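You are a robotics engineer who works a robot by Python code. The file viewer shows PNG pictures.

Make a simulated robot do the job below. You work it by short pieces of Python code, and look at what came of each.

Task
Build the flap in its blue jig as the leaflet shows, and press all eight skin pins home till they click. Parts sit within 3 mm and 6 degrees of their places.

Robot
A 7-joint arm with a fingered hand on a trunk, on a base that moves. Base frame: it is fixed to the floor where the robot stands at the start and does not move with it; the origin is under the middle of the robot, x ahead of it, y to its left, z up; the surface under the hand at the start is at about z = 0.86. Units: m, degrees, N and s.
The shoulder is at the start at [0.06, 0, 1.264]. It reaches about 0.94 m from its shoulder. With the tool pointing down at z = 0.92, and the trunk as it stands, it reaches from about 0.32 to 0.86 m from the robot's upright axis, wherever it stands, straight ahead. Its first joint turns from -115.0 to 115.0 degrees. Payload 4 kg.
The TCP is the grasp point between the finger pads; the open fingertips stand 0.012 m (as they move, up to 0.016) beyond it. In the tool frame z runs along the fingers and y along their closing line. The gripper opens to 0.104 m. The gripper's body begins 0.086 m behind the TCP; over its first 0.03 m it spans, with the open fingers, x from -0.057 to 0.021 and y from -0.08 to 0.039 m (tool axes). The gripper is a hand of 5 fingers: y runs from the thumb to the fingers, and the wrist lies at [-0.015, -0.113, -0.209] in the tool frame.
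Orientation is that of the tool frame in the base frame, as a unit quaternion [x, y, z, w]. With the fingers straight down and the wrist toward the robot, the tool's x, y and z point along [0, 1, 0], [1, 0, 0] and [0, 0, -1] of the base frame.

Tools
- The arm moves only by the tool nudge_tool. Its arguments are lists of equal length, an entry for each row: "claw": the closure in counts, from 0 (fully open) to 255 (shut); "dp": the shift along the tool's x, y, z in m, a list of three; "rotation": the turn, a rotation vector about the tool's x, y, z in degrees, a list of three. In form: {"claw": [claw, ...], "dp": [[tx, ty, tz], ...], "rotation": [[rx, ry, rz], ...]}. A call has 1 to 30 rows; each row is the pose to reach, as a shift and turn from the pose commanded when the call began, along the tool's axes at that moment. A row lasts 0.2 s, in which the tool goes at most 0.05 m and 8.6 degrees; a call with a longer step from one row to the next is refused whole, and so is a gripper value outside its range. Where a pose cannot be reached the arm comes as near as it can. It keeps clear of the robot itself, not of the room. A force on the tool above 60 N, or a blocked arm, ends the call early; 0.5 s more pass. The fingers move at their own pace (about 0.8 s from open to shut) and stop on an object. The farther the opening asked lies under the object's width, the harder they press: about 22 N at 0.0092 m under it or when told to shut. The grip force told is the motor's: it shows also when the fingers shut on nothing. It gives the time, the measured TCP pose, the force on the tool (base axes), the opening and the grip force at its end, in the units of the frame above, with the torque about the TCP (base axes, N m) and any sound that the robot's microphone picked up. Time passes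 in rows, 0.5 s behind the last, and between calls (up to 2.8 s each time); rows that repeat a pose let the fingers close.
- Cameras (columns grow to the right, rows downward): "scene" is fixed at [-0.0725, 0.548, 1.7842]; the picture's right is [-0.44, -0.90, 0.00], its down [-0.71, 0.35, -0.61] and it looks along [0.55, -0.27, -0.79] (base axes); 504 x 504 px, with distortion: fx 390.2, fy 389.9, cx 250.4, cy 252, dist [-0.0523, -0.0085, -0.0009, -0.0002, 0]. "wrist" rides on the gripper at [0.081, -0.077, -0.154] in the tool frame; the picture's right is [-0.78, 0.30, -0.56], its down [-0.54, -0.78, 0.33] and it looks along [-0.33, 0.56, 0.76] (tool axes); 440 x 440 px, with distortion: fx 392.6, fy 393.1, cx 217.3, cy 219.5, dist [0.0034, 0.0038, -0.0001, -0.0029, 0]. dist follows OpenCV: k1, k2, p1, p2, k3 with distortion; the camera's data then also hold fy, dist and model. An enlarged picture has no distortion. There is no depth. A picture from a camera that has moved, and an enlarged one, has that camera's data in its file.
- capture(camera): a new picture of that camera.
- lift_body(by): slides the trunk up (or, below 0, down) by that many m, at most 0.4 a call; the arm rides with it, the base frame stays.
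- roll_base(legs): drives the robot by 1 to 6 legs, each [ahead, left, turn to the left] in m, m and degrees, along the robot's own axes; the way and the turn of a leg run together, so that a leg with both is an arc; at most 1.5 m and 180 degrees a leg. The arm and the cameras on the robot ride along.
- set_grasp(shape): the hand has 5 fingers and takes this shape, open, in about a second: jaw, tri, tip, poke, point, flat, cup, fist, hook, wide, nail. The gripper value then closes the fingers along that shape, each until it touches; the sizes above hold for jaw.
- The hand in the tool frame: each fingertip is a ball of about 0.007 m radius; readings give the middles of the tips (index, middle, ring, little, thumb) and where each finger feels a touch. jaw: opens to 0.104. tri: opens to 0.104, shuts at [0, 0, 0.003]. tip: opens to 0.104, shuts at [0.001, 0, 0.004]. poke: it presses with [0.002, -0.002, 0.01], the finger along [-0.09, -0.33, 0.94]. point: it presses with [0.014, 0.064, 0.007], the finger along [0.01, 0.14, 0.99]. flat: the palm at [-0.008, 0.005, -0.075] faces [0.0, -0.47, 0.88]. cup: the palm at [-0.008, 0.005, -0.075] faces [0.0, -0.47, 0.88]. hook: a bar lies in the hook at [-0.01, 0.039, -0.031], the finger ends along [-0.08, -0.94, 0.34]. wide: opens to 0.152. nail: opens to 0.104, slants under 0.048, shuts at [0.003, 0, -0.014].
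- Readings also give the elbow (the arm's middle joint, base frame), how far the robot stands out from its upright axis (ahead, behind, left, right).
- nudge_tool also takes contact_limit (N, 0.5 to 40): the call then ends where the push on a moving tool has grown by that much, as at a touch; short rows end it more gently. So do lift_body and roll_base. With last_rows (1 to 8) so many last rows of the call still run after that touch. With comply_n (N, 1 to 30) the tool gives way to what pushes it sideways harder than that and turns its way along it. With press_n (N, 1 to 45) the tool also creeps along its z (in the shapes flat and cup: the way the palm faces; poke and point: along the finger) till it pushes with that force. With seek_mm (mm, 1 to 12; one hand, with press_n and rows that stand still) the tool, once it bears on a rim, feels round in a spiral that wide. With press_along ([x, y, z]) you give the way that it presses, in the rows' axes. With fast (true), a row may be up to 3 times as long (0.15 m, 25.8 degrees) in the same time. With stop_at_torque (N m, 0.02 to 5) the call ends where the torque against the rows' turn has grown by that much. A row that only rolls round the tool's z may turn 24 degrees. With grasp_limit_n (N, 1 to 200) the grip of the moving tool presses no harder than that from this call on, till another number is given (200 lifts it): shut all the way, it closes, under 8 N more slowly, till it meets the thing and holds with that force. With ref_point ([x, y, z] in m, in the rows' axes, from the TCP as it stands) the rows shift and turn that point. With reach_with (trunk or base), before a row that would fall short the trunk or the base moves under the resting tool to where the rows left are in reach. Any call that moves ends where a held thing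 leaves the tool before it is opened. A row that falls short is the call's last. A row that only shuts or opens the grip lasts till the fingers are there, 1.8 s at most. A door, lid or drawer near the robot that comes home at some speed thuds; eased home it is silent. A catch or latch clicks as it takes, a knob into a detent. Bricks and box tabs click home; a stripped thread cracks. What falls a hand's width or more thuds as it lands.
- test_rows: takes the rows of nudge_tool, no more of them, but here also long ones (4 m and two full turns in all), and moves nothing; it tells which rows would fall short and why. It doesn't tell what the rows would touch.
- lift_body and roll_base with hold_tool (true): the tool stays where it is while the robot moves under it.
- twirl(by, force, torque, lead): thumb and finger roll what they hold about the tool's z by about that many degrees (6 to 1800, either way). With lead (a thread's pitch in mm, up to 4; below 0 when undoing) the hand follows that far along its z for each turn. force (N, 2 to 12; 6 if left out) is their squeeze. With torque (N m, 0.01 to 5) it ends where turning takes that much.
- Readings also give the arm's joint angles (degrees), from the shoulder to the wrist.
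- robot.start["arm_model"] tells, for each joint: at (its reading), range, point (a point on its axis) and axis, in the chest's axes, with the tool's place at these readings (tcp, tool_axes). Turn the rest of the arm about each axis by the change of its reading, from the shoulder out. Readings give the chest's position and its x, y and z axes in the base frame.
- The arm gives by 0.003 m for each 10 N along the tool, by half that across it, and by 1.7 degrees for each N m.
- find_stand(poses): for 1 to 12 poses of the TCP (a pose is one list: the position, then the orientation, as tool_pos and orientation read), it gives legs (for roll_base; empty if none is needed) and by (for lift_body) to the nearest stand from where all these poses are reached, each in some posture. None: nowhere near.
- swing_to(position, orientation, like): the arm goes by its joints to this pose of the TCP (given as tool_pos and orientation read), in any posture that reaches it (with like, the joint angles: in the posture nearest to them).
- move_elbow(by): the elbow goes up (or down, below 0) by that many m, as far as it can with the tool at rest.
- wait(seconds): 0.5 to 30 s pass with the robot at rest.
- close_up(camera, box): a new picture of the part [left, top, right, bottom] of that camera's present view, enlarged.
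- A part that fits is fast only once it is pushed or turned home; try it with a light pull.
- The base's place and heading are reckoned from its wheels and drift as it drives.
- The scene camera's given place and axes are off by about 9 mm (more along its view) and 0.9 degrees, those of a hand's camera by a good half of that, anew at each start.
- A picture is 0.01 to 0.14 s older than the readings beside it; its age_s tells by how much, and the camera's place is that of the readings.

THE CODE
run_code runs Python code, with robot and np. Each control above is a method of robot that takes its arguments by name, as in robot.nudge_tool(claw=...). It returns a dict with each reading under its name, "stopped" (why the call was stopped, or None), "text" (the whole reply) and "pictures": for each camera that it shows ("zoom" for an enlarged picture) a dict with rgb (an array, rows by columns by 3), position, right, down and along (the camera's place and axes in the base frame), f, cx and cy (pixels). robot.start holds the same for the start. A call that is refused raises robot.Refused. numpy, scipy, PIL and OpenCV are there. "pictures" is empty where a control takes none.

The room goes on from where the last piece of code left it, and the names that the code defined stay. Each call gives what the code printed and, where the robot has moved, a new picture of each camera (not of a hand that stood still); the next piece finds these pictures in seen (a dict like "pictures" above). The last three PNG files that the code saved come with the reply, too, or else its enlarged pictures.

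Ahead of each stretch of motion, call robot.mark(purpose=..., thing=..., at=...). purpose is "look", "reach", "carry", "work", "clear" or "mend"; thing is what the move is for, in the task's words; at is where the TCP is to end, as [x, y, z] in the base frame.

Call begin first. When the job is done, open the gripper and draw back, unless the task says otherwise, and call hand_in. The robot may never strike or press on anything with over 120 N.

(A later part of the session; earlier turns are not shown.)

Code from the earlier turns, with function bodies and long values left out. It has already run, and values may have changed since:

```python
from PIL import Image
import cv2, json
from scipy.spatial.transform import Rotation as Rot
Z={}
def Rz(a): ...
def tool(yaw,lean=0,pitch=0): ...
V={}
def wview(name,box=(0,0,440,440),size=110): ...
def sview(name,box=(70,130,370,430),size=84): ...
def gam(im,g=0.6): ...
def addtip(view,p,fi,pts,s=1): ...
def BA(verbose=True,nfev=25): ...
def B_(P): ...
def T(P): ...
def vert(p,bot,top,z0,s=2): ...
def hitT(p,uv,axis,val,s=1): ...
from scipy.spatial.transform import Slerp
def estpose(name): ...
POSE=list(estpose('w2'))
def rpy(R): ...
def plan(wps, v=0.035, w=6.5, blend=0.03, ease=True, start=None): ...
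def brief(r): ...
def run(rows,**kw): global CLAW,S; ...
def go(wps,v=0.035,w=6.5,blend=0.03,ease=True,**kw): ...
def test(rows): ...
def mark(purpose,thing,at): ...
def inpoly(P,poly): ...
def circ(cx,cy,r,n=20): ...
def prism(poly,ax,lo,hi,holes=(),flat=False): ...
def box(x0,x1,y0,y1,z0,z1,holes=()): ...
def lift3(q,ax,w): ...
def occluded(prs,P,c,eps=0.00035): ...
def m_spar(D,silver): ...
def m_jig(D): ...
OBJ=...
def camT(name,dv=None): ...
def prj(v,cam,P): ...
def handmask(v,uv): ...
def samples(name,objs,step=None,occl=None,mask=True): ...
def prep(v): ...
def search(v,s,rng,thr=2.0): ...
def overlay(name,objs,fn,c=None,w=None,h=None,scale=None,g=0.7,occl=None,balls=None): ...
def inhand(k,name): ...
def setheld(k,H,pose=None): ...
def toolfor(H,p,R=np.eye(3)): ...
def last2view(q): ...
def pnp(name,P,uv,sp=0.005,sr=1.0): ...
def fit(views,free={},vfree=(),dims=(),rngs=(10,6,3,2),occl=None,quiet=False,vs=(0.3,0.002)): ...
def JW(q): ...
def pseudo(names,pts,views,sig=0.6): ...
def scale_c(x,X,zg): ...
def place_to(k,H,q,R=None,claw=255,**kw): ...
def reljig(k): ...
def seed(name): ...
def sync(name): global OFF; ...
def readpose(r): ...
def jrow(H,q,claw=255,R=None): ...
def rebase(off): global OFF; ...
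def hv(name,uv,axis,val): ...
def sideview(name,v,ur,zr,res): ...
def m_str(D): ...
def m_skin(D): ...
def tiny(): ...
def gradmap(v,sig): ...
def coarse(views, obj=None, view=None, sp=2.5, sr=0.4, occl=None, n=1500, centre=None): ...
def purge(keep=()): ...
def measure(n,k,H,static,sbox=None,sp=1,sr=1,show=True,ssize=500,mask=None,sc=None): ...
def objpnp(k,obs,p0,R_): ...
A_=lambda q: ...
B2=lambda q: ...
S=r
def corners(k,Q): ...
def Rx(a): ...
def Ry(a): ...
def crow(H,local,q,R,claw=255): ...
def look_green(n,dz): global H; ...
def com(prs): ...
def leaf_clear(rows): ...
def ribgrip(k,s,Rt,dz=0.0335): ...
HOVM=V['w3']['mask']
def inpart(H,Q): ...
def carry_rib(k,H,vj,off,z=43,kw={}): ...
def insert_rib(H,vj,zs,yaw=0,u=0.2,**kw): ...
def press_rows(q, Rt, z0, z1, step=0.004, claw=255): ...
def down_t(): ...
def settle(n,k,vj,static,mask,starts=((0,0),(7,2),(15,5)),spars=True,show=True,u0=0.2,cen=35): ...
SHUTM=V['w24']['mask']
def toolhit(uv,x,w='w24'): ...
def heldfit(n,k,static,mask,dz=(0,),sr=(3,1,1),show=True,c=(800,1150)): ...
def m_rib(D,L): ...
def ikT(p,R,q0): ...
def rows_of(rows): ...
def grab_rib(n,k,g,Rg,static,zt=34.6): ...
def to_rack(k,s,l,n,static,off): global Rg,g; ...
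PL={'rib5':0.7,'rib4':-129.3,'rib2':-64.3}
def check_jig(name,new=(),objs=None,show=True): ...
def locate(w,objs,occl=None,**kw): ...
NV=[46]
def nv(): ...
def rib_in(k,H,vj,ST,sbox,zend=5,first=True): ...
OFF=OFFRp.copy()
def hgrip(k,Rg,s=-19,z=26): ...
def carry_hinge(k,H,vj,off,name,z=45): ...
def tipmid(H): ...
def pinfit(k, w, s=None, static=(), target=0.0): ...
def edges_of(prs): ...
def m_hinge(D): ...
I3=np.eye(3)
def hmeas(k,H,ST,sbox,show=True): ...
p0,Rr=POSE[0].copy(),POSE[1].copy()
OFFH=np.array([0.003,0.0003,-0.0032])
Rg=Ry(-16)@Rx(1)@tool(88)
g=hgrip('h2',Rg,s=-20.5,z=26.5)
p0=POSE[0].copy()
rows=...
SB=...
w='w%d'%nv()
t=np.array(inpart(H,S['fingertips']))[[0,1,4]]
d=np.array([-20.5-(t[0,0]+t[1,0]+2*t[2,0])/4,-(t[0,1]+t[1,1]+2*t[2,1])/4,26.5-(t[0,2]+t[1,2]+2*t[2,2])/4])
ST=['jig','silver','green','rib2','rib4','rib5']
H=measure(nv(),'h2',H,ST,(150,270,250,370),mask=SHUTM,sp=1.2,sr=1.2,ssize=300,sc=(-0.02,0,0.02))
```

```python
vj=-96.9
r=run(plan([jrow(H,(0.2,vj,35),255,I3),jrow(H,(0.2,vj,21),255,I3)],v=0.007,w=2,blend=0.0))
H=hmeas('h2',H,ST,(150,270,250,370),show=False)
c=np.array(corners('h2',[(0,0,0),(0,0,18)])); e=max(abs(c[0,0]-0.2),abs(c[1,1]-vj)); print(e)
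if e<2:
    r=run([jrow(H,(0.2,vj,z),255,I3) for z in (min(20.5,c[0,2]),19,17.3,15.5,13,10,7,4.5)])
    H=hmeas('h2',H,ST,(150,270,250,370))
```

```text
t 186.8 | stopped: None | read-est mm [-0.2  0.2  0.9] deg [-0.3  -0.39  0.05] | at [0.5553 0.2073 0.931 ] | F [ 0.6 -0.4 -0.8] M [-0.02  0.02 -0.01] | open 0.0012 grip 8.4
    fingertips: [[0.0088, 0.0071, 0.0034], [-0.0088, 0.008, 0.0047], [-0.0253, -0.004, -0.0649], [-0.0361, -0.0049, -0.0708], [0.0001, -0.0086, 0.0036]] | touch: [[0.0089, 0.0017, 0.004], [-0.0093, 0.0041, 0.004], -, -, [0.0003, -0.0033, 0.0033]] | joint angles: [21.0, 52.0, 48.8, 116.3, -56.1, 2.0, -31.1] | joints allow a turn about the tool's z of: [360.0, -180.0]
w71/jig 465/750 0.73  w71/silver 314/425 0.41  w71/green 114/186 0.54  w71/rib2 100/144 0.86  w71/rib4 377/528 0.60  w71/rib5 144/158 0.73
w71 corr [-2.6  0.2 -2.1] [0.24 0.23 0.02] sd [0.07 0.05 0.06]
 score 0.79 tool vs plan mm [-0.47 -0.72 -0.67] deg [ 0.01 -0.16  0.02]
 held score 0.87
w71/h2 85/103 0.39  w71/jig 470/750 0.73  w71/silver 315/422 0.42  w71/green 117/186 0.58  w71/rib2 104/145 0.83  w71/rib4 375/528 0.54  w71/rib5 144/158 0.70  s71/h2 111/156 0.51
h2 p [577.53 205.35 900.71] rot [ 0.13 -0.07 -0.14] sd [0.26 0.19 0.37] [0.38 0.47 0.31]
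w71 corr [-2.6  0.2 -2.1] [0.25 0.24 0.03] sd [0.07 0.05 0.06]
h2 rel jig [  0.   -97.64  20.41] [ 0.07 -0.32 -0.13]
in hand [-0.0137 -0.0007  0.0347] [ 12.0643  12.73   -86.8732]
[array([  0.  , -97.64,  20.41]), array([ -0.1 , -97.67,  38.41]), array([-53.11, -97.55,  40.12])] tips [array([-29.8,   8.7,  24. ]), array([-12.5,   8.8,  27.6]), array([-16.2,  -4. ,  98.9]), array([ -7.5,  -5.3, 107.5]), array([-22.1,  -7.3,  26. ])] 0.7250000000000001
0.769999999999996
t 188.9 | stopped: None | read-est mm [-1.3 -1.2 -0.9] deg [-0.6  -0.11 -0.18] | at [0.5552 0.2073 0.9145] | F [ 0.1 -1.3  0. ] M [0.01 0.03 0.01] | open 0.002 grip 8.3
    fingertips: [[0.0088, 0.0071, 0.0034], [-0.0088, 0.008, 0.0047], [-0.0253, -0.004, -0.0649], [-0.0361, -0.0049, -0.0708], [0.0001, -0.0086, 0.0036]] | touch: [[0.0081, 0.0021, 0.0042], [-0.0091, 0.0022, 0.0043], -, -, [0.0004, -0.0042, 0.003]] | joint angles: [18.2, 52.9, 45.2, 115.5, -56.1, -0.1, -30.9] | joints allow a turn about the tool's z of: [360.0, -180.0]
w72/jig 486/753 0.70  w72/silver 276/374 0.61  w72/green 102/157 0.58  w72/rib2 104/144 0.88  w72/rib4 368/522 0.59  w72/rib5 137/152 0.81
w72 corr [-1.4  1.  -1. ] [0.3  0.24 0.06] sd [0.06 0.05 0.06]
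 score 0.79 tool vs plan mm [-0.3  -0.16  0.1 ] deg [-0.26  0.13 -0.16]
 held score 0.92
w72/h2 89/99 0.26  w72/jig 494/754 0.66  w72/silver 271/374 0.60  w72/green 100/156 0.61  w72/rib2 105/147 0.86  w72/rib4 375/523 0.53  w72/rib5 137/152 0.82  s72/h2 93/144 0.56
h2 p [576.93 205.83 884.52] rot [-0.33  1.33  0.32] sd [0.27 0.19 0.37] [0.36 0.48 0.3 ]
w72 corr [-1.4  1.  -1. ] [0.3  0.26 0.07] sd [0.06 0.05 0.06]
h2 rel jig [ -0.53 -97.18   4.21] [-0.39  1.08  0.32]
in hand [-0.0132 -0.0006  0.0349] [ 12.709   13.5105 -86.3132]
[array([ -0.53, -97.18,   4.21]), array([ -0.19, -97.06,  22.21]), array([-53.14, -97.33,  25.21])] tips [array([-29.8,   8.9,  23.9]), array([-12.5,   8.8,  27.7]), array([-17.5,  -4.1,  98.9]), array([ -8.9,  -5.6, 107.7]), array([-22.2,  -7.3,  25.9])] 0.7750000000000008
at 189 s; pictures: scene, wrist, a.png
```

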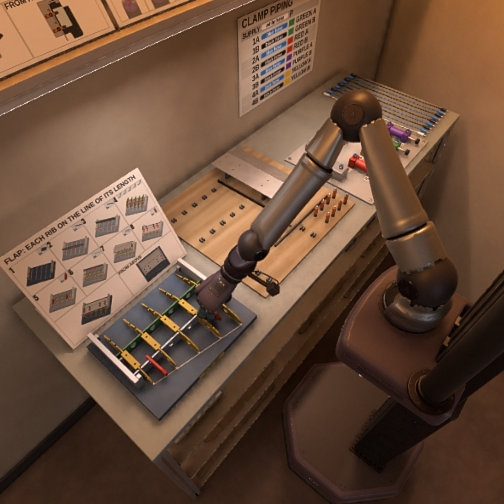

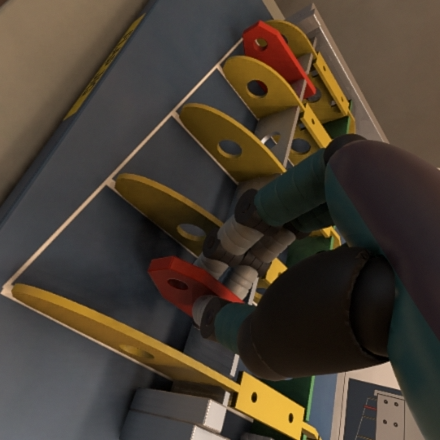

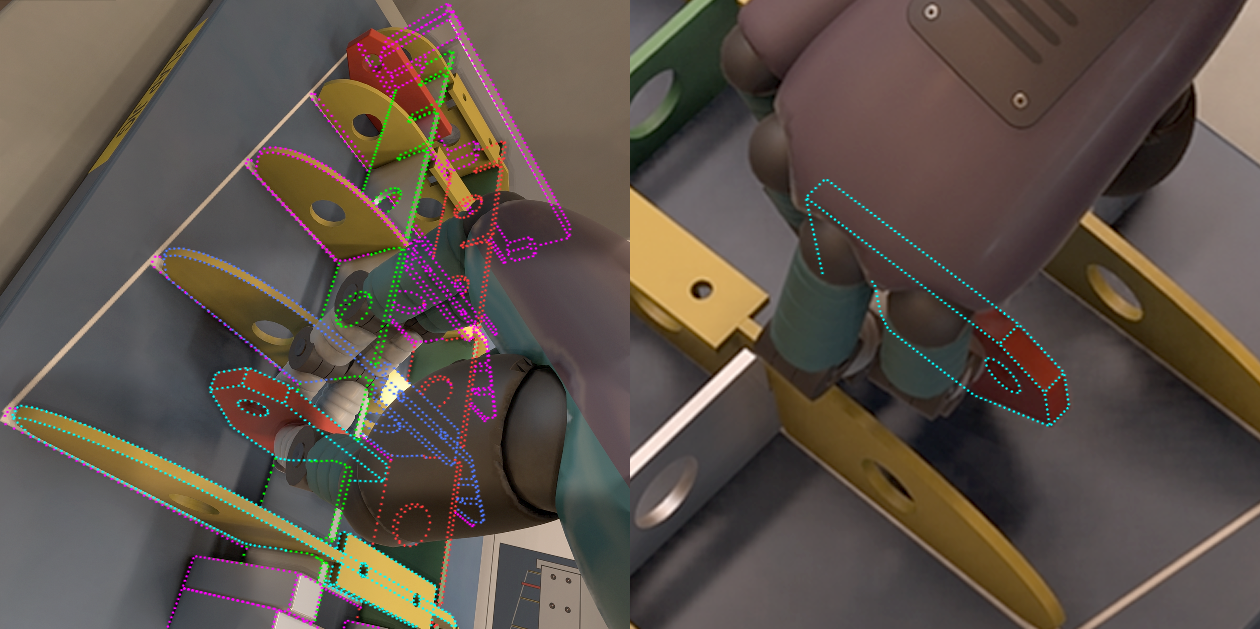

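```python
def ortho(name,u0,u1,v0,v1,z,ppm=2.5,grid=0.02):
    us=np.arange(u1,u0,-0.001/ppm); vs=np.arange(v1,v0,-0.001/ppm); U,Vv=np.meshgrid(us,vs,indexing='ij')
    uv,d=prj(V[name],camT(name),np.c_[U.ravel(),Vv.ravel(),np.full(U.size,z)]); uv[d<0.01]=-10
    im=gam(cv2.remap(V[name]['rgb'],uv[:,0].reshape(U.shape).astype(np.float32),uv[:,1].reshape(U.shape).astype(np.float32),cv2.INTER_CUBIC),0.7).copy()
    for u in np.arange(np.ceil(u0/grid)*grid,u1,grid):
        y=int((u1-u)*1000*ppm); cv2.putText(im,'%.2f'%u,(2,y+4),0,0.4,(0,255,255),1)
        for v in np.arange(np.ceil(v0/grid)*grid,v1,grid): cv2.circle(im,(int((v1-v)*1000*ppm),y),1,(0,255,255),-1)
    for v in np.arange(np.ceil(v0/grid)*grid,v1,grid): cv2.putText(im,'%.2f'%v,(int((v1-v)*1000*ppm)-18,10),0,0.36,(0,255,255),1)
    return im
sview('sb',(160,140,360,300)); V['sb']['mask']=[]
a=ortho('s0',0.48,1.0,-0.33,-0.09,0.8666+0.007,2.3); b=ortho('sb',0.48,1.0,-0.33,-0.09,0.8666+0.007,2.3)
Image.fromarray(np.hstack([a,b])).save('a.png')
Image.fromarray(np.hstack([ortho('w61',0.5,0.72,-0.32,-0.14,0.8666+0.007,3.4),ortho('w1',0.5,0.72,-0.32,-0.14,0.8666+0.007,3.4)])).save('b.png')
```

```text
at 189 s; pictures: a.png, b.png
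```

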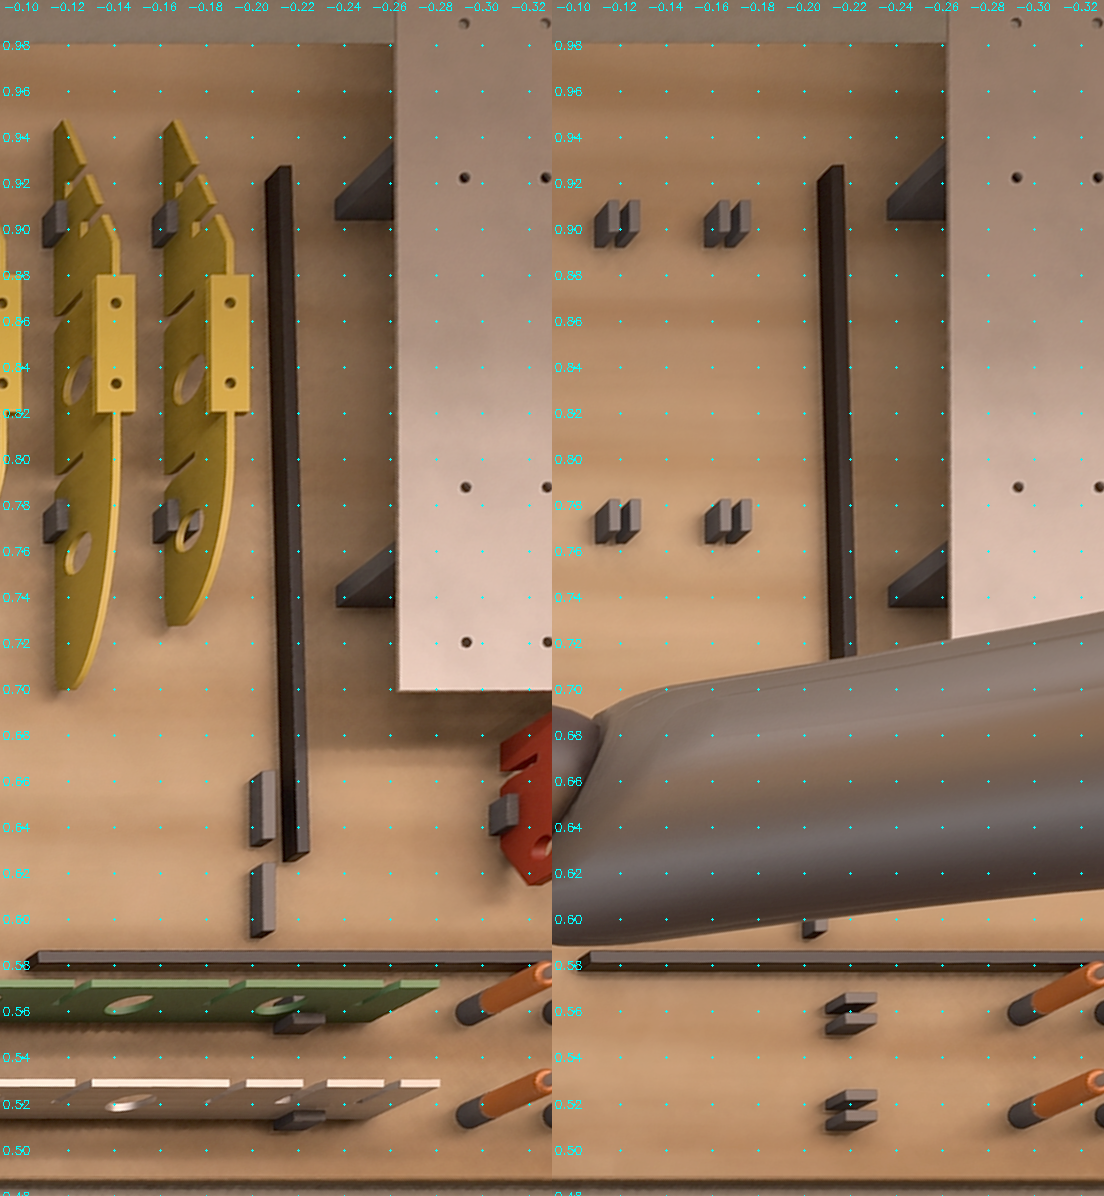

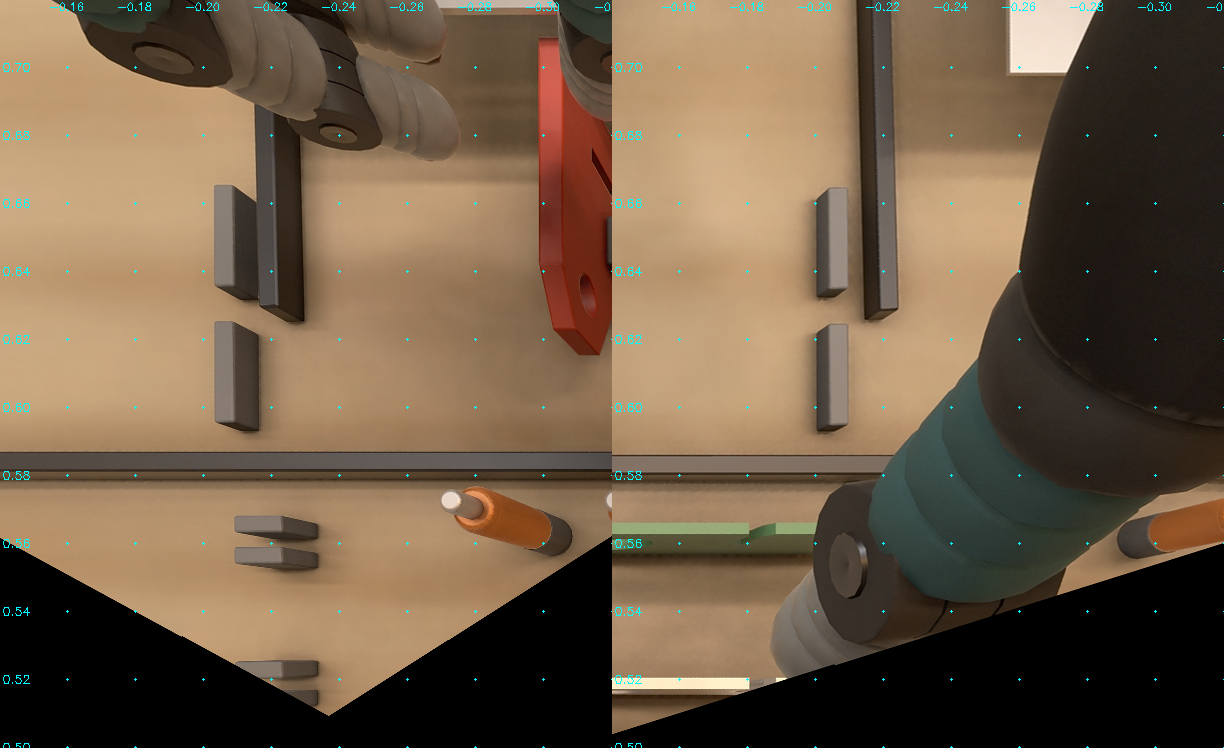

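```python
Rg=Ry(-2.5)@tool(-2.4)
def sgrip(k,Rg,s,z):   # z: height of the tips' centres over the stringer's underside
    o=OBJ[k]; tip=o['p']+o['R']@np.array([0,s,z])/1000; return tip-Rg@np.array([0,0,0.0037])
g=sgrip('str1',Rg,-22,7)
p0,Rr=POSE[0].copy(),POSE[1].copy()
def path_str1(p0,Rr):
    Rm=Slerp([0,1],Rot.from_matrix([Rr,Rg]))(0.12).as_matrix()
    return plan([(p0+[0,0,0.014],Rr,228,0.012),(p0+[0,-0.002,0.04],Rr,215,0.022),(np.array([p0[0]+0.01,p0[1]-0.06,0.965]),Rm,210),((g[0],g[1]+0.07,0.94),Rg,210),(g+[0,0.004,0.04],Rg,210,0.03),(g+[0,0,0.019],Rg,210,0.02)],v=0.044,w=7.5,blend=0.04)
rows=path_str1(p0,Rr); t=robot.test_rows(**rows_of(rows))['text']; print(len(rows),t.split('\n')[0])
if t.startswith('every'):
    r=run([(p0+[0,0,-0.002],Rr,255),(p0+[0,0,-0.002],Rr,231)])
    mark('clear','second hinge',p0+[0,0,0.03]); mark('reach','first stringer',g)
    rebase(np.array([0.001,0,-0.0025]))
    run(path_str1(POSE[0].copy(),Rr)); w='w%d'%nv(); wview(w); V[w]['mask']=HOVM; seed(w)
    SB=['skin','str1','str2']
    overlay(w,SB,'a.png',scale=0.5)
    PL['h2']=-97.0; check_jig('s%d'%NV[0],['h2'])
```

```text
20 every row is in reach
t 189.7 | stopped: None | read-est mm [ 0.3 -0.5 -0.9] deg [-0.34 -0.25 -0.03] | at [0.5549 0.2072 0.9126] | F [ 0.4 -0.3 -0.3] M [ 0.   -0.01  0.  ] | open 0.0082 grip 0.1
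    fingertips: [[0.0083, 0.0102, 0.0044], [-0.0091, 0.0109, 0.0032], [-0.0253, -0.004, -0.0649], [-0.0361, -0.0049, -0.0708], [-0.0004, -0.0125, 0.0025]] | touch: [-, [-0.0071, 0.0318, -0.0009], -, -, -] | joint angles: [17.9, 53.1, 44.7, 115.4, -56.1, -0.5, -31.0] | joints allow a turn about the tool's z of: [360.0, -180.0]
t 194.8 | stopped: None | read-est mm [ 2.7 -0.7  0. ] deg [-0.16 -0.13  0.2 ] | at [ 0.5834 -0.2764  0.8963] | F [-0.1 -0.5  0.1] M [0.04 0.04 0.01] | open 0.0183 grip 0.1
    fingertips: [[0.0093, 0.0162, 0.0037], [-0.0078, 0.0168, 0.0033], [-0.0254, -0.0079, -0.0547], [-0.0356, -0.0082, -0.0618], [-0.0003, -0.0172, 0.0031]] | joint angles: [68.0, 52.9, 34.0, 108.9, -39.8, -5.0, -10.4] | joints allow a turn about the tool's z of: [230.0, -180.0]
0.96 silver rel jig [ 0.2   0.67 -0.53] [-0.06 -0.56 -0.09]
0.97 green rel jig [70.56  0.71 -0.52] [ 0.   -0.54  0.02]
0.82 rib5 rel jig [0.05 0.84 0.07] [0.94 0.   0.41]
0.82 rib4 rel jig [  -0.11 -129.56    0.25] [-0.13 -0.02  0.53]
0.83 rib2 rel jig [  0.04 -64.68   0.07] [-0.49 -0.05  0.01]
0.80 rib1 rel jig [ 0.04 64.87  0.04] [-0.95  0.04  0.18]
0.81 rib3 rel jig [  0.03 130.69   0.06] [-0.34 -0.1  -0.46]
0.94 h1 rel jig [-0.53 97.44  0.08] [-1.14  0.29  1.49]
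0.93 h2 rel jig [ -0.48 -97.19  -0.12] [-0.29 -0.07  0.18]
at 195 s; pictures: scene, wrist, a.png, b.png
```

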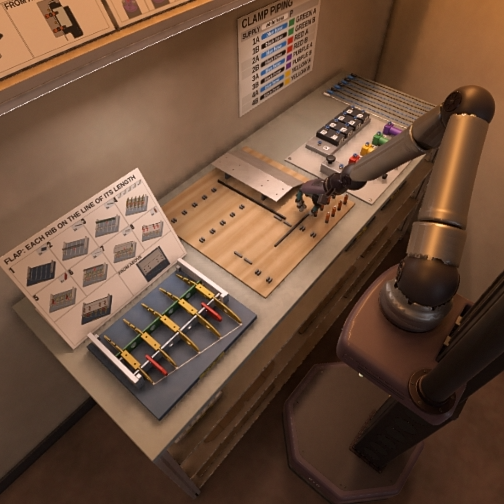

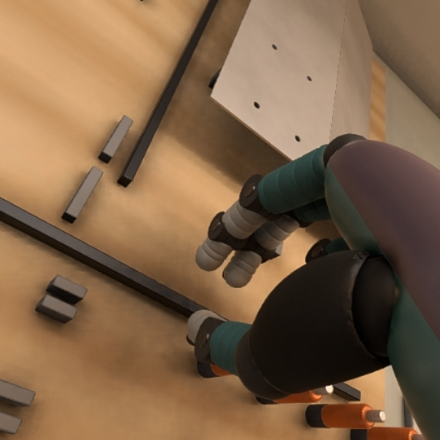

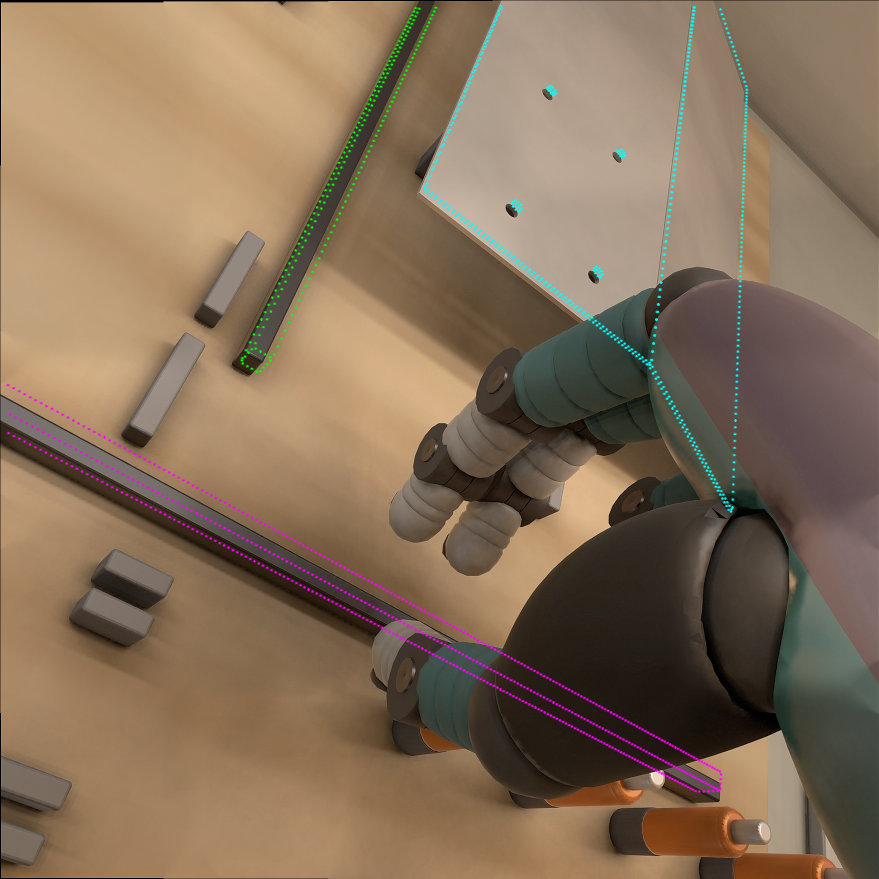

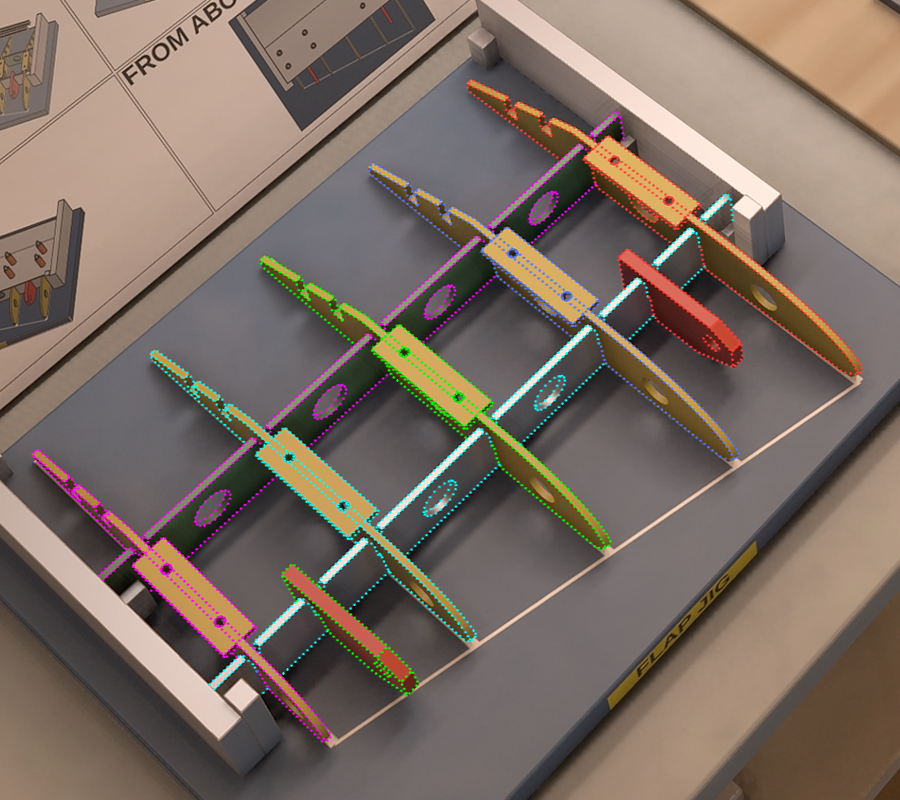

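```python
locate(w,SB,sp=3); sync(w); print(OFF)
sview('sh',(275,165,360,250),size=84); V['sh']['mask']=[]
def tpt(q,pose=None): p,R=pose or POSE; return p+R@np.array(q)
def mark_pts(name,pts,c,wd,ht,sc,rad=None,col=(0,255,255)):
    im=overlay(name,[],None,c,wd,ht,sc); off=Z['last']['off']; uv,d=prj(V[name],camT(name),np.array(pts))
    for i,(p,dd) in enumerate(zip(uv*sc+off,d)):
        r_=2 if rad is None else V[name]['rgb'].shape[0]*0+V[name]['f']*sc*(rad[i] if hasattr(rad,'__len__') else rad)/dd
        cv2.circle(im,tuple(np.round(p*16).astype(int).tolist()),int(r_*16),col,1,cv2.LINE_AA,4)
    return im
tips=[tpt(q) for q in S['fingertips']]
a=mark_pts('sh',tips,tpt((0,0,-0.04)),330,330,3,0.007); Zs=dict(Z['last'])
b=mark_pts(w,tips,(1100,1080),1000,1000,0.99,0.007); Zw=dict(Z['last'])
Image.fromarray(a).save('a.png'); Image.fromarray(b).save('b.png')
```

```text
w73/skin 248/350 0.13  w73/str1 300/325 0.31  w73/str2 211/215 0.29
w73 corr [ 1.9 -1.5 -2.2] [ 0.13 -0.08  0.06] sd [0.1  0.08 0.19]
 score 0.81 tool vs plan mm [ 3.3  -1.98 -0.21] deg [-0.   -0.24  0.2 ]
[ 0.0019 -0.0015 -0.0022]
at 195 s; pictures: a.png, b.png
```

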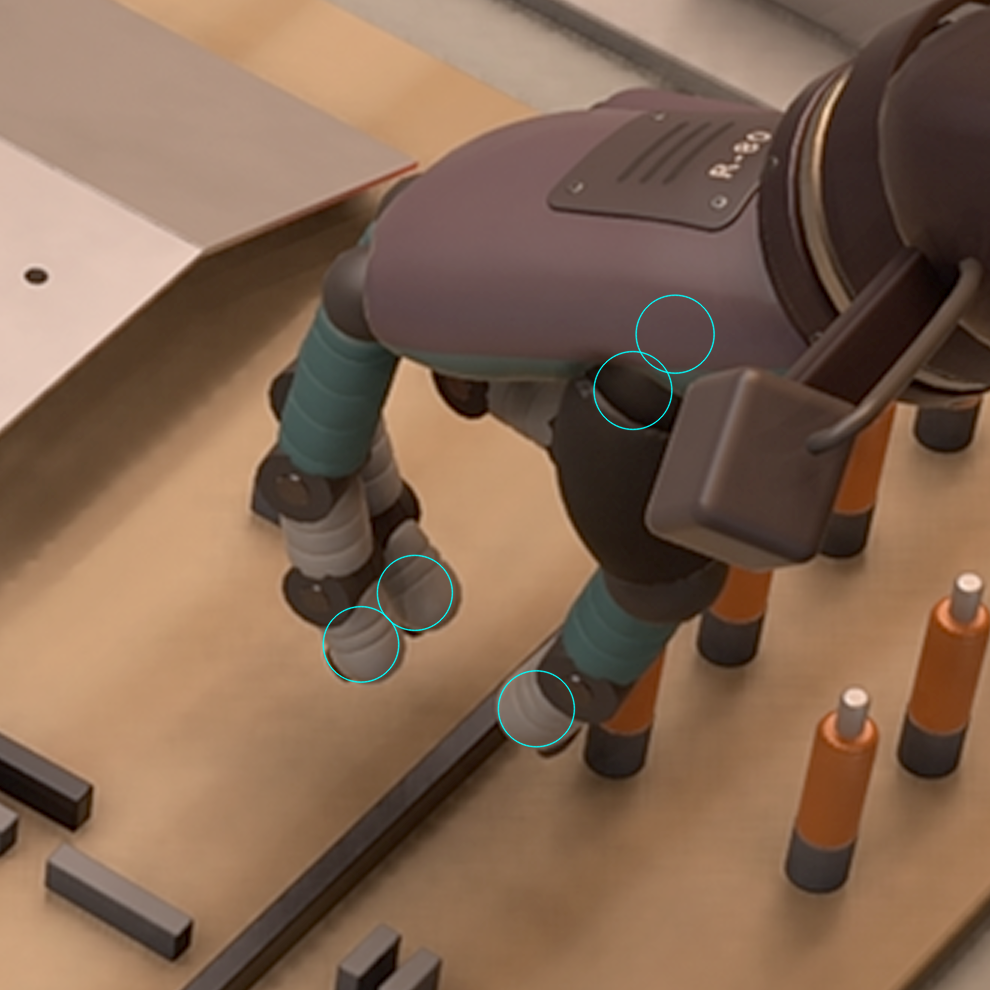

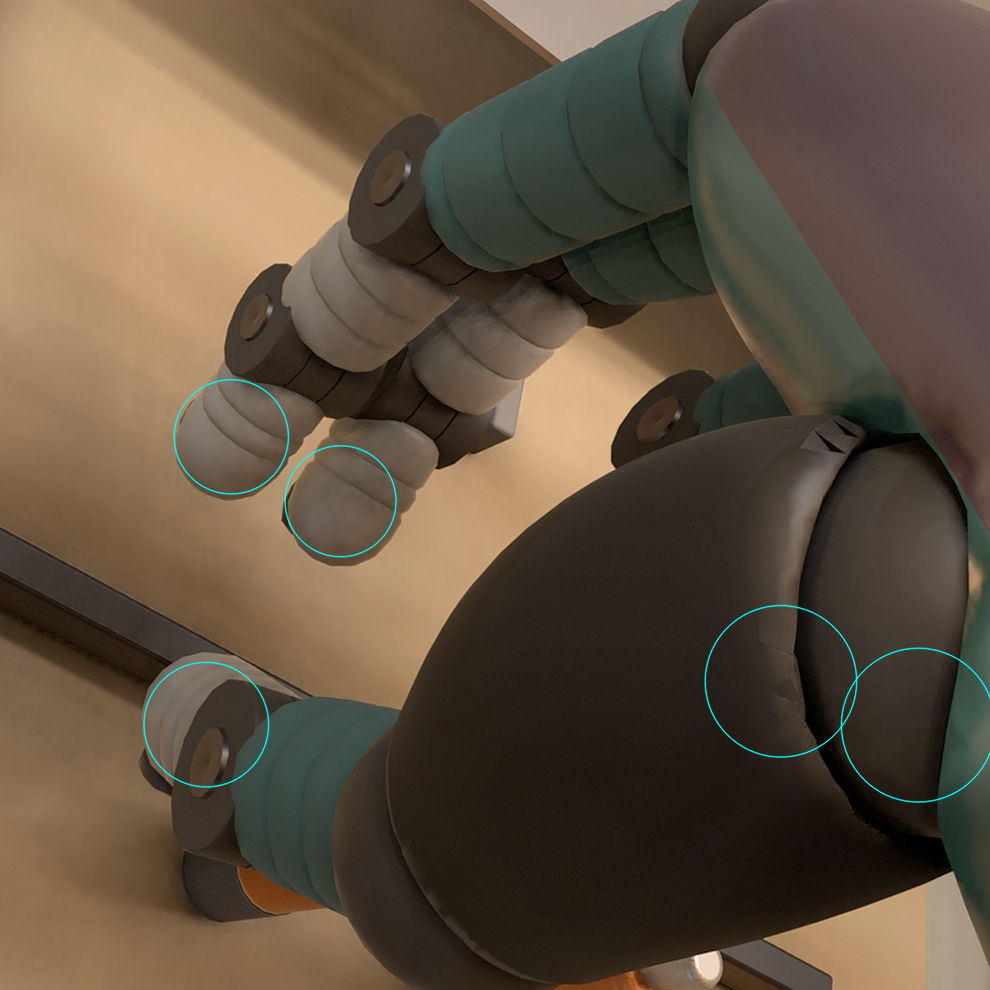

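```python
def ray(Zl,px):
    name=Zl['name']; v=V[name]; cam=camT(name); uv=(np.array(px,float)-Zl['off'])/Zl['scale']
    d=cam[1]@np.array([(uv[0]-v['cx'])/v['f'],(uv[1]-v['cy'])/v['f'],1]); return cam[0],d/np.linalg.norm(d)
def tri2(rays):
    A=sum(np.eye(3)-np.outer(d,d) for o,d in rays); b=sum((np.eye(3)-np.outer(d,d))@o for o,d in rays); X=np.linalg.solve(A,b)
    return X,[np.linalg.norm(np.cross(X-o,d))*1000 for o,d in rays]
for nm,ps,pw in (('idx tip',(362,646),(232,441)),('mid tip',(421,595),(342,506)),('th tip',(536,709),(205,716)),('idx DIP',(316,598),(256,317)),('idx PIP',(291,489),(391,177)),('th IP',(574,686),(209,762)),('th MCP',(665,568),(440,860)),('idx MCP',(362,290),(755,60))):
    X,e=tri2([ray(Zs,ps),ray(Zw,pw)]); print(nm,(POSE[1].T@(X-POSE[0])*1000).round(1),np.round(e,1))
print(S['fingertips'])
```

```text
idx tip [ 8.4 16.3  4.9] [0.1 0.1]
mid tip [-7.5 15.3  2.2] [0.3 0.3]
th tip [  0.7 -17.3   2. ] [0.4 0.4]
idx DIP [ 18.7  22.2 -11.6] [0.2 0.2]
idx PIP [ 20.   31.  -34.7] [0.2 0.2]
th IP [  9.5 -28.6 -19.4] [0.1 0.1]
th MCP [ 12.6 -41.5 -62.2] [0.1 0.1]
idx MCP [  9.9  31.  -76.2] [0.9 0.9]
[[0.0093, 0.0162, 0.0037], [-0.0078, 0.0168, 0.0033], [-0.0254, -0.0079, -0.0547], [-0.0356, -0.0082, -0.0618], [-0.0003, -0.0172, 0.0031]]
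at 195 s; pictures: none, as the robot has not moved
```

```python
fit({w:['str1'],'sh':['str1'],'s0':['str1']},free={'str1':((0.5,0.5,0.2),0.1)},rngs=(3,2))
g=sgrip('str1',Rg,-22,7)
r=go([(g+[0,0,0.012],Rg,210),(g+[0,0,0.0015],Rg,210)],v=0.008,blend=0.008)
w='w%d'%nv(); wview(w); V[w]['mask']=HOVM; locate(w,SB,sp=1); sync(w); H=inhand('str1',w)
print('tips',inpart(H,S['fingertips']))
overlay(w,SB,'a.png',scale=0.5)
```

```text
w73/str1 300/325 0.29  sh/str1 246/319 0.27  s0/str1 320/339 0.26
str1 p [ 583.49 -254.51  866.69] rot [0.21 0.13 0.11] sd [0.09 0.36 0.19] [0.08 0.1  0.04]
t 196.0 | stopped: None | read-est mm [-1.5  0.8  2.1] deg [ 0.05 -0.02 -0.37] | at [ 0.5834 -0.2765  0.8788] | F [ 0.  -0.4 -0.1] M [-0.02 -0.    0.01] | open 0.0183 grip 0.0
    fingertips: [[0.0093, 0.0162, 0.0037], [-0.0078, 0.0168, 0.0033], [-0.0254, -0.0079, -0.0547], [-0.0356, -0.0082, -0.0618], [-0.0003, -0.0172, 0.0031]] | joint angles: [65.7, 54.0, 30.7, 109.3, -38.8, -8.1, -10.7] | joints allow a turn about the tool's z of: [70.0, -180.0]
w74/skin 253/331 0.30  w74/str1 314/371 0.44  w74/str2 177/185 0.45
w74 corr [ 1.9 -2.  -1.6] [0.07 0.03 0.05] sd [0.11 0.06 0.17]
 score 0.78 tool vs plan mm [-1.2   0.91  2.56] deg [ 0.03 -0.01 -0.34]
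tips [array([ 15.4, -12.6,  11.8]), array([ 15.1, -29.7,  12.2]), array([-13.1, -45.8,  69.1]), array([-14.2, -56. ,  76.1]), array([-18.4, -20.5,  10.9])]
at 196 s; pictures: scene, wrist, a.png
```

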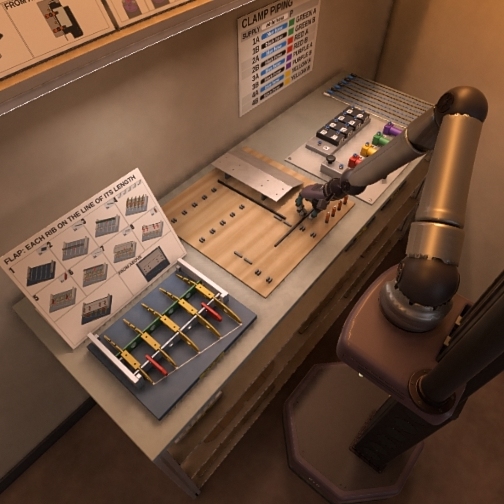

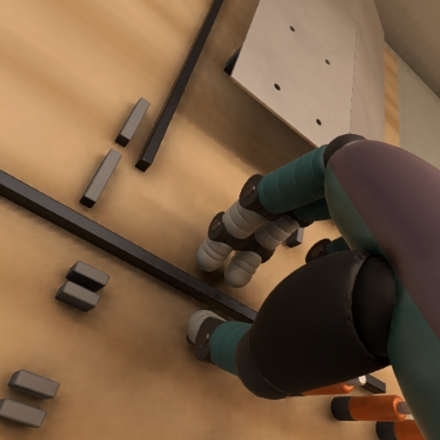

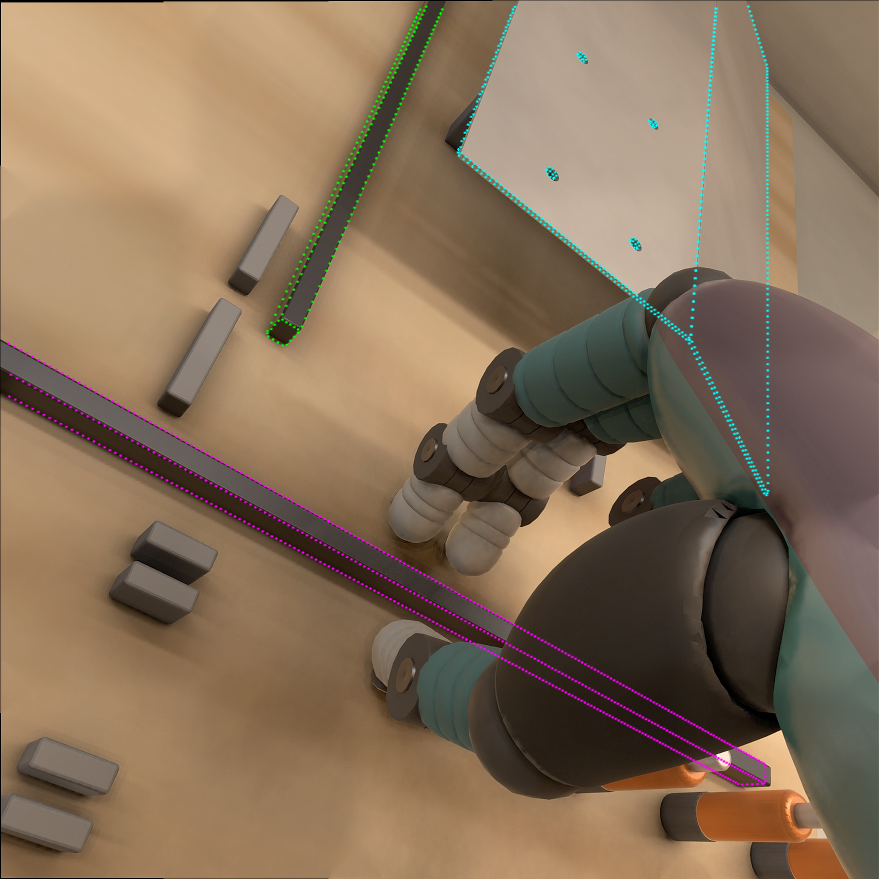

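```python
a=POSE[0]+np.array([1.6,-1.2,-4.6])/1000; Rr=Ry(0.8)@POSE[1]
r=run([(POSE[0]+np.array([1.4,-1,-2.8])/1000,Rr,210),(a,Rr,210)])
print(S['touch'] if 'touch' in S else None)
w='w%d'%nv(); wview(w); V[w]['mask']=HOVM; locate(w,SB,sp=1); sync(w); H=inhand('str1',w)
print('tips',inpart(H,S['fingertips'])); tiny()
```

```text
t 196.7 | stopped: None | read-est mm [0.6 0.1 3.1] deg [ 0.06  0.02 -0.02] | at [ 0.5838 -0.2768  0.8768] | F [-2.3  1.1  7.8] M [ 0.1   0.21 -0.05] | open 0.0192 grip 0.1
    fingertips: [[0.0093, 0.0162, 0.0037], [-0.0078, 0.0168, 0.0033], [-0.0254, -0.0079, -0.0547], [-0.0356, -0.0082, -0.0618], [0.0, -0.0178, 0.003]] | touch: [-, -, -, -, [0.0039, -0.0215, 0.012]] | joint angles: [65.1, 54.3, 30.6, 108.3, -38.5, -6.8, -10.5] | joints allow a turn about the tool's z of: [230.0, -180.0]
[None, None, None, None, [0.0039, -0.0215, 0.012]]
w75/skin 254/331 0.29  w75/str1 261/373 0.56  w75/str2 168/182 0.52
w75 corr [ 1.9 -1.8 -2.8] [ 0.02 -0.07  0.08] sd [0.11 0.06 0.18]
 score 0.78 tool vs plan mm [0.25 0.34 2.4 ] deg [-0.   -0.1   0.03]
tips [array([ 17.2, -13.4,   9.4]), array([ 17. , -30.6,   9.8]), array([-10.5, -46.7,  67. ]), array([-11.6, -56.9,  74.1]), array([-17.2, -21.1,   9. ])]
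at 197 s; pictures: scene, wrist, a.png
```

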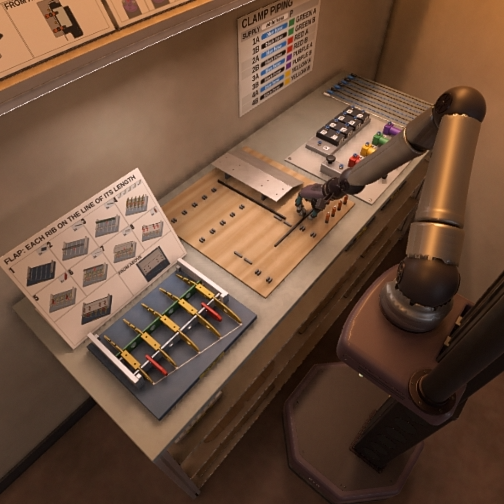

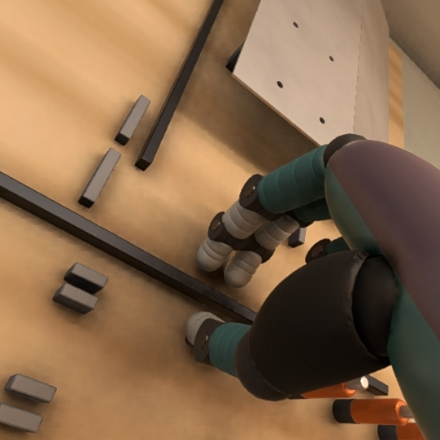

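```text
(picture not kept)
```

```python
c=tpt((0,0,0.004)); R1=Ry(2.5)@POSE[1]; R2=Ry(5)@POSE[1]
p1=c-R1@np.array([0,0,0.004])+[0,0,0.0022]; p2=c-R2@np.array([0,0,0.004])+[0,0,0.0027]
r=run([(p1,R1,220),(p2,R2,228),(p2,R2,228),(p2,R2,228)],press_n=2,press_along=down_t())
print(r['text'][-400:])
r=run([(POSE[0],POSE[1],255)],press_n=2,press_along=down_t(),grasp_limit_n=8)
w='w%d'%nv(); wview(w); V[w]['mask']=SHUTM; locate(w,['skin','str2'],sp=1); sync(w)
sview('s%d'%NV[0],(265,165,360,260),size=95); s='s%d'%NV[0]; V[s]['mask']=[]
fit({w:['str1'],s:['str1']},free={'str1':((1,0.3,0.3),(0.2,3,1))},rngs=(8,5,3,2))
H=inhand('str1',w); print('tips',inpart(H,S['fingertips']),'touch',inpart(H,S['touch']))
overlay(w,SB,'a.png',scale=0.5)
```

```text
t 198.2 | stopped: None | read-est mm [0. 0. 0.] deg [0. 0. 0.] | at [ 0.5858 -0.278   0.8791] | F [-0.3 -0.3  1.2] M [0. 0. 0.] | open 0.0098 grip 1.7
    mean force: [-0.1, 0.02, 0.67] | fingertips: [[0.0079, 0.0103, 0.0026], [-0.0088, 0.0114, 0.0027], [-0.0254, -0.0063, -0.064], [-0.0358, -0.0064, -0.0687], [0.0013, -0.0095, 0.002]] | touch: [[0.0079, 0.0036, 0.0036], [-0.0091, 0.004, 0.0037], -, -, [0.0009, -0.0019, 0.0026]] | joint angles: [62.3, 53.3, 29.8, 106.0, -37.1, -0.3, -9.4] | joints allow a turn about the tool's z of: [230.0, -180.0]
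s: [62.3, 53.3, 29.8, 106.0, -37.1, -0.3, -9.4]
elbow: [0.3778, -0.1267, 1.3905]
joints allow a turn about the tool's z of: [230.0, -180.0]
trunk travel left (down, up): [-0.76, 0.23]
robot x, y, heading: [0.1033, 0.0178, 25.2]
stands out: [0.541, 0.276, 0.276, 0.324]
chest position: [0.1013, 0.0206, 1.1804]
chest axes: [[0.9073, 0.4205, -0.0011], [-0.4205, 0.9073, 0.0006], [0.0012, -0.0001, 1.0]]
t 199.0 | stopped: None | read-est mm [0. 0. 0.] deg [0. 0. 0.] | at [ 0.5861 -0.2769  0.879 ] | F [1.8 0.8 1.7] M [-0.   -0.03 -0.01] | open 0.0084 grip 8.4
    fingertips: [[0.0079, 0.0092, 0.003], [-0.0088, 0.0088, 0.0028], [-0.0253, -0.0037, -0.0653], [-0.0373, -0.0058, -0.0698], [0.001, -0.0082, 0.0022]] | touch: [[0.0059, 0.0069, 0.006], [-0.0089, 0.0043, 0.0029], -, -, [0.0009, -0.0022, 0.0033]] | joint angles: [62.2, 53.4, 29.8, 105.9, -37.1, -0.4, -9.4] | joints allow a turn about the tool's z of: [230.0, -180.0]
w76/skin 252/335 0.10  w76/str2 172/177 0.56
w76 corr [ 1.8 -1.7 -3.6] [0.02 0.01 0.03] sd [0.21 0.1  0.24]
 score 0.84 tool vs plan mm [-0.24  0.64 -1.06] deg [-0.    0.04 -0.06]
w76/str1 116/318 0.91  s76/str1 202/340 0.72
str1 p [ 583.48 -254.51  866.69] rot [0.22 0.06 0.2 ] sd [0.14 0.29 0.28] [0.18 0.75 0.08]
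tips [array([ 11.7, -14.3,   7.8]), array([ 10.5, -31. ,   8.2]), array([  0.8, -46.5,  77. ]), array([ -1.7, -58.4,  81.6]), array([ -5.9, -20.4,   9.6])] touch [array([  9.2, -16.2,   5. ]), array([  6. , -30.9,   8.3]), None, None, array([ -0. , -20.8,   8.2])]
at 199 s; pictures: scene, wrist, a.png
```

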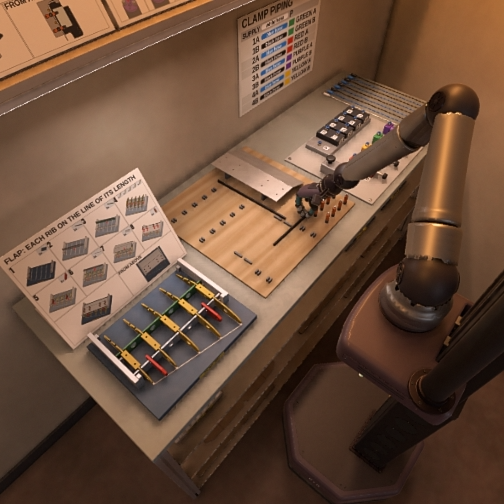

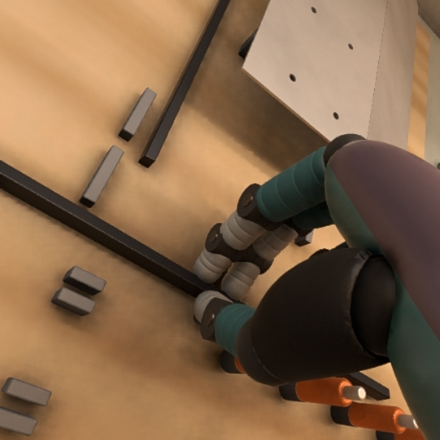

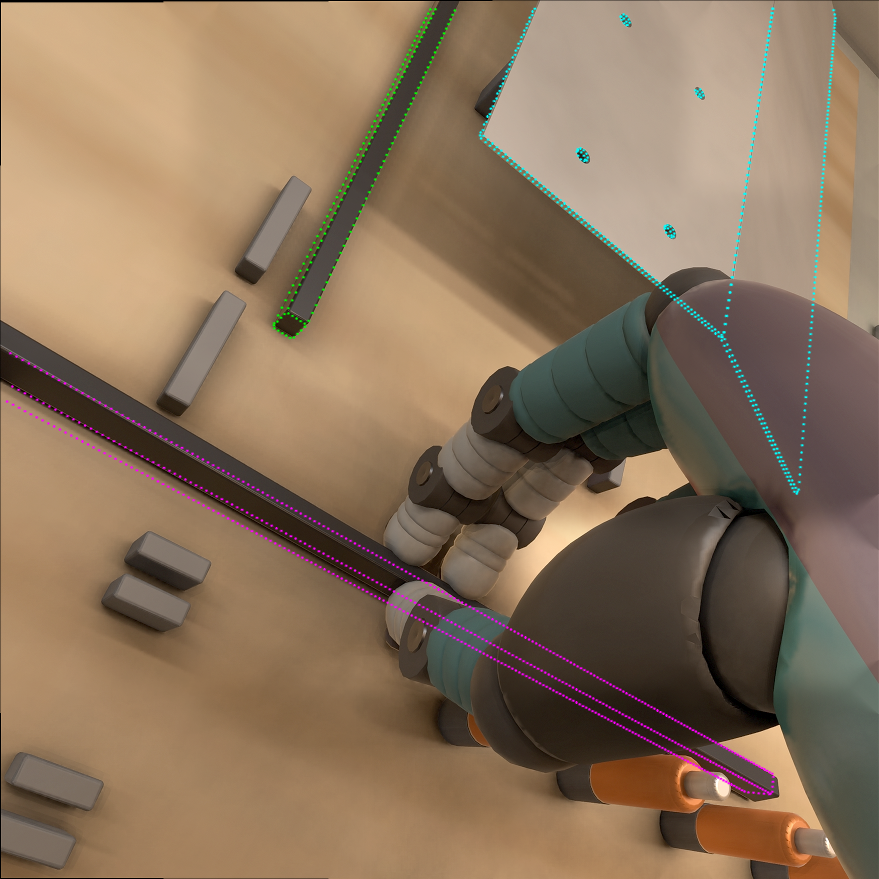

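```python
def sfit(k,w,s,static=(),starts=((0,0,0),),sp=(1.5,0.5,0.6),sr=(0.4,5,0.8),centre=None):
    p0,R_=OBJ[k]['p'].copy(),OBJ[k]['R'].copy(); best=None; vw={w:[k]}
    if s: vw[s]=[k]
    for du,ro,ya in starts:
        c=p0+R_@np.array([0,0,0.0044]); Rn=Rz(ya)@R_@Ry(ro); OBJ[k]['R']=Rn; OBJ[k]['p']=c+R_@np.array([du/1000,0,0])-Rn@np.array([0,0,0.0044])
        coarse(vw,obj=k,sp=sp,sr=sr,centre=c,occl=list(static),n=1000); fit(vw,free={k:((1,1,1),(0.5,4,0.5))},rngs=(5,3,2),occl=list(static),quiet=True)
        sc=[]
        for v_ in vw:
            s_=samples(v_,[k],occl=list(static))[k]; off,wt=search(V[v_],s_,2,1.2); sc.append(((abs(off)<0.8)*(wt>0)).mean())
        print('  start',du,ro,ya,np.round(sc,2),(OBJ[k]['p']*1000).round(1),rpy(OBJ[k]['R']).round(1))
        if best is None or sum(sc)>best[0]: best=(sum(sc),OBJ[k]['p'].copy(),OBJ[k]['R'].copy())
    OBJ[k]['p'],OBJ[k]['R']=best[1:]
sfit('str1',w,s,starts=((3,0,-1),(3,15,-1),(3,-15,-1)))
H=inhand('str1',w); print('tips',inpart(H,S['fingertips']),'touch',inpart(H,S['touch']))
Image.fromarray(np.vstack([np.hstack([overlay(w,['str1'],None,(250,850),500,400,1.2),overlay(w,['str1'],None,(1450,1520),300,240,2)]),np.hstack([overlay(s,['str1'],None,OBJ['str1']['p']+[0,0.13,0],150,120,4),overlay(s,['str1'],None,OBJ['str1']['p']+[0,-0.0,0],150,120,4)])])).save('a.png')
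```

```text
start 3 0 -1 [0.6  0.58] [ 584.3 -255.3  867.2] [-0.  16.4 -1.2]
  start 3 15 -1 [0.64 0.62] [ 584.2 -255.   867.6] [ 0.1 16.3 -1.2]
  start 3 -15 -1 [0.6  0.58] [ 585.6 -254.6  866.8] [  0.1 -25.5  -1.1]
tips [array([  8.9, -13.6,   9.8]), array([  8.1, -30.3,   9.8]), array([-20.1, -46.4,  73.1]), array([-23.5, -58.3,  76.9]), array([ -8.3, -20. ,   6.5])] touch [array([  7.3, -15.5,   6.3]), array([  3.7, -30.2,   8.6]), None, None, array([ -2.3, -20.3,   6.8])]
at 199 s; pictures: a.png
```

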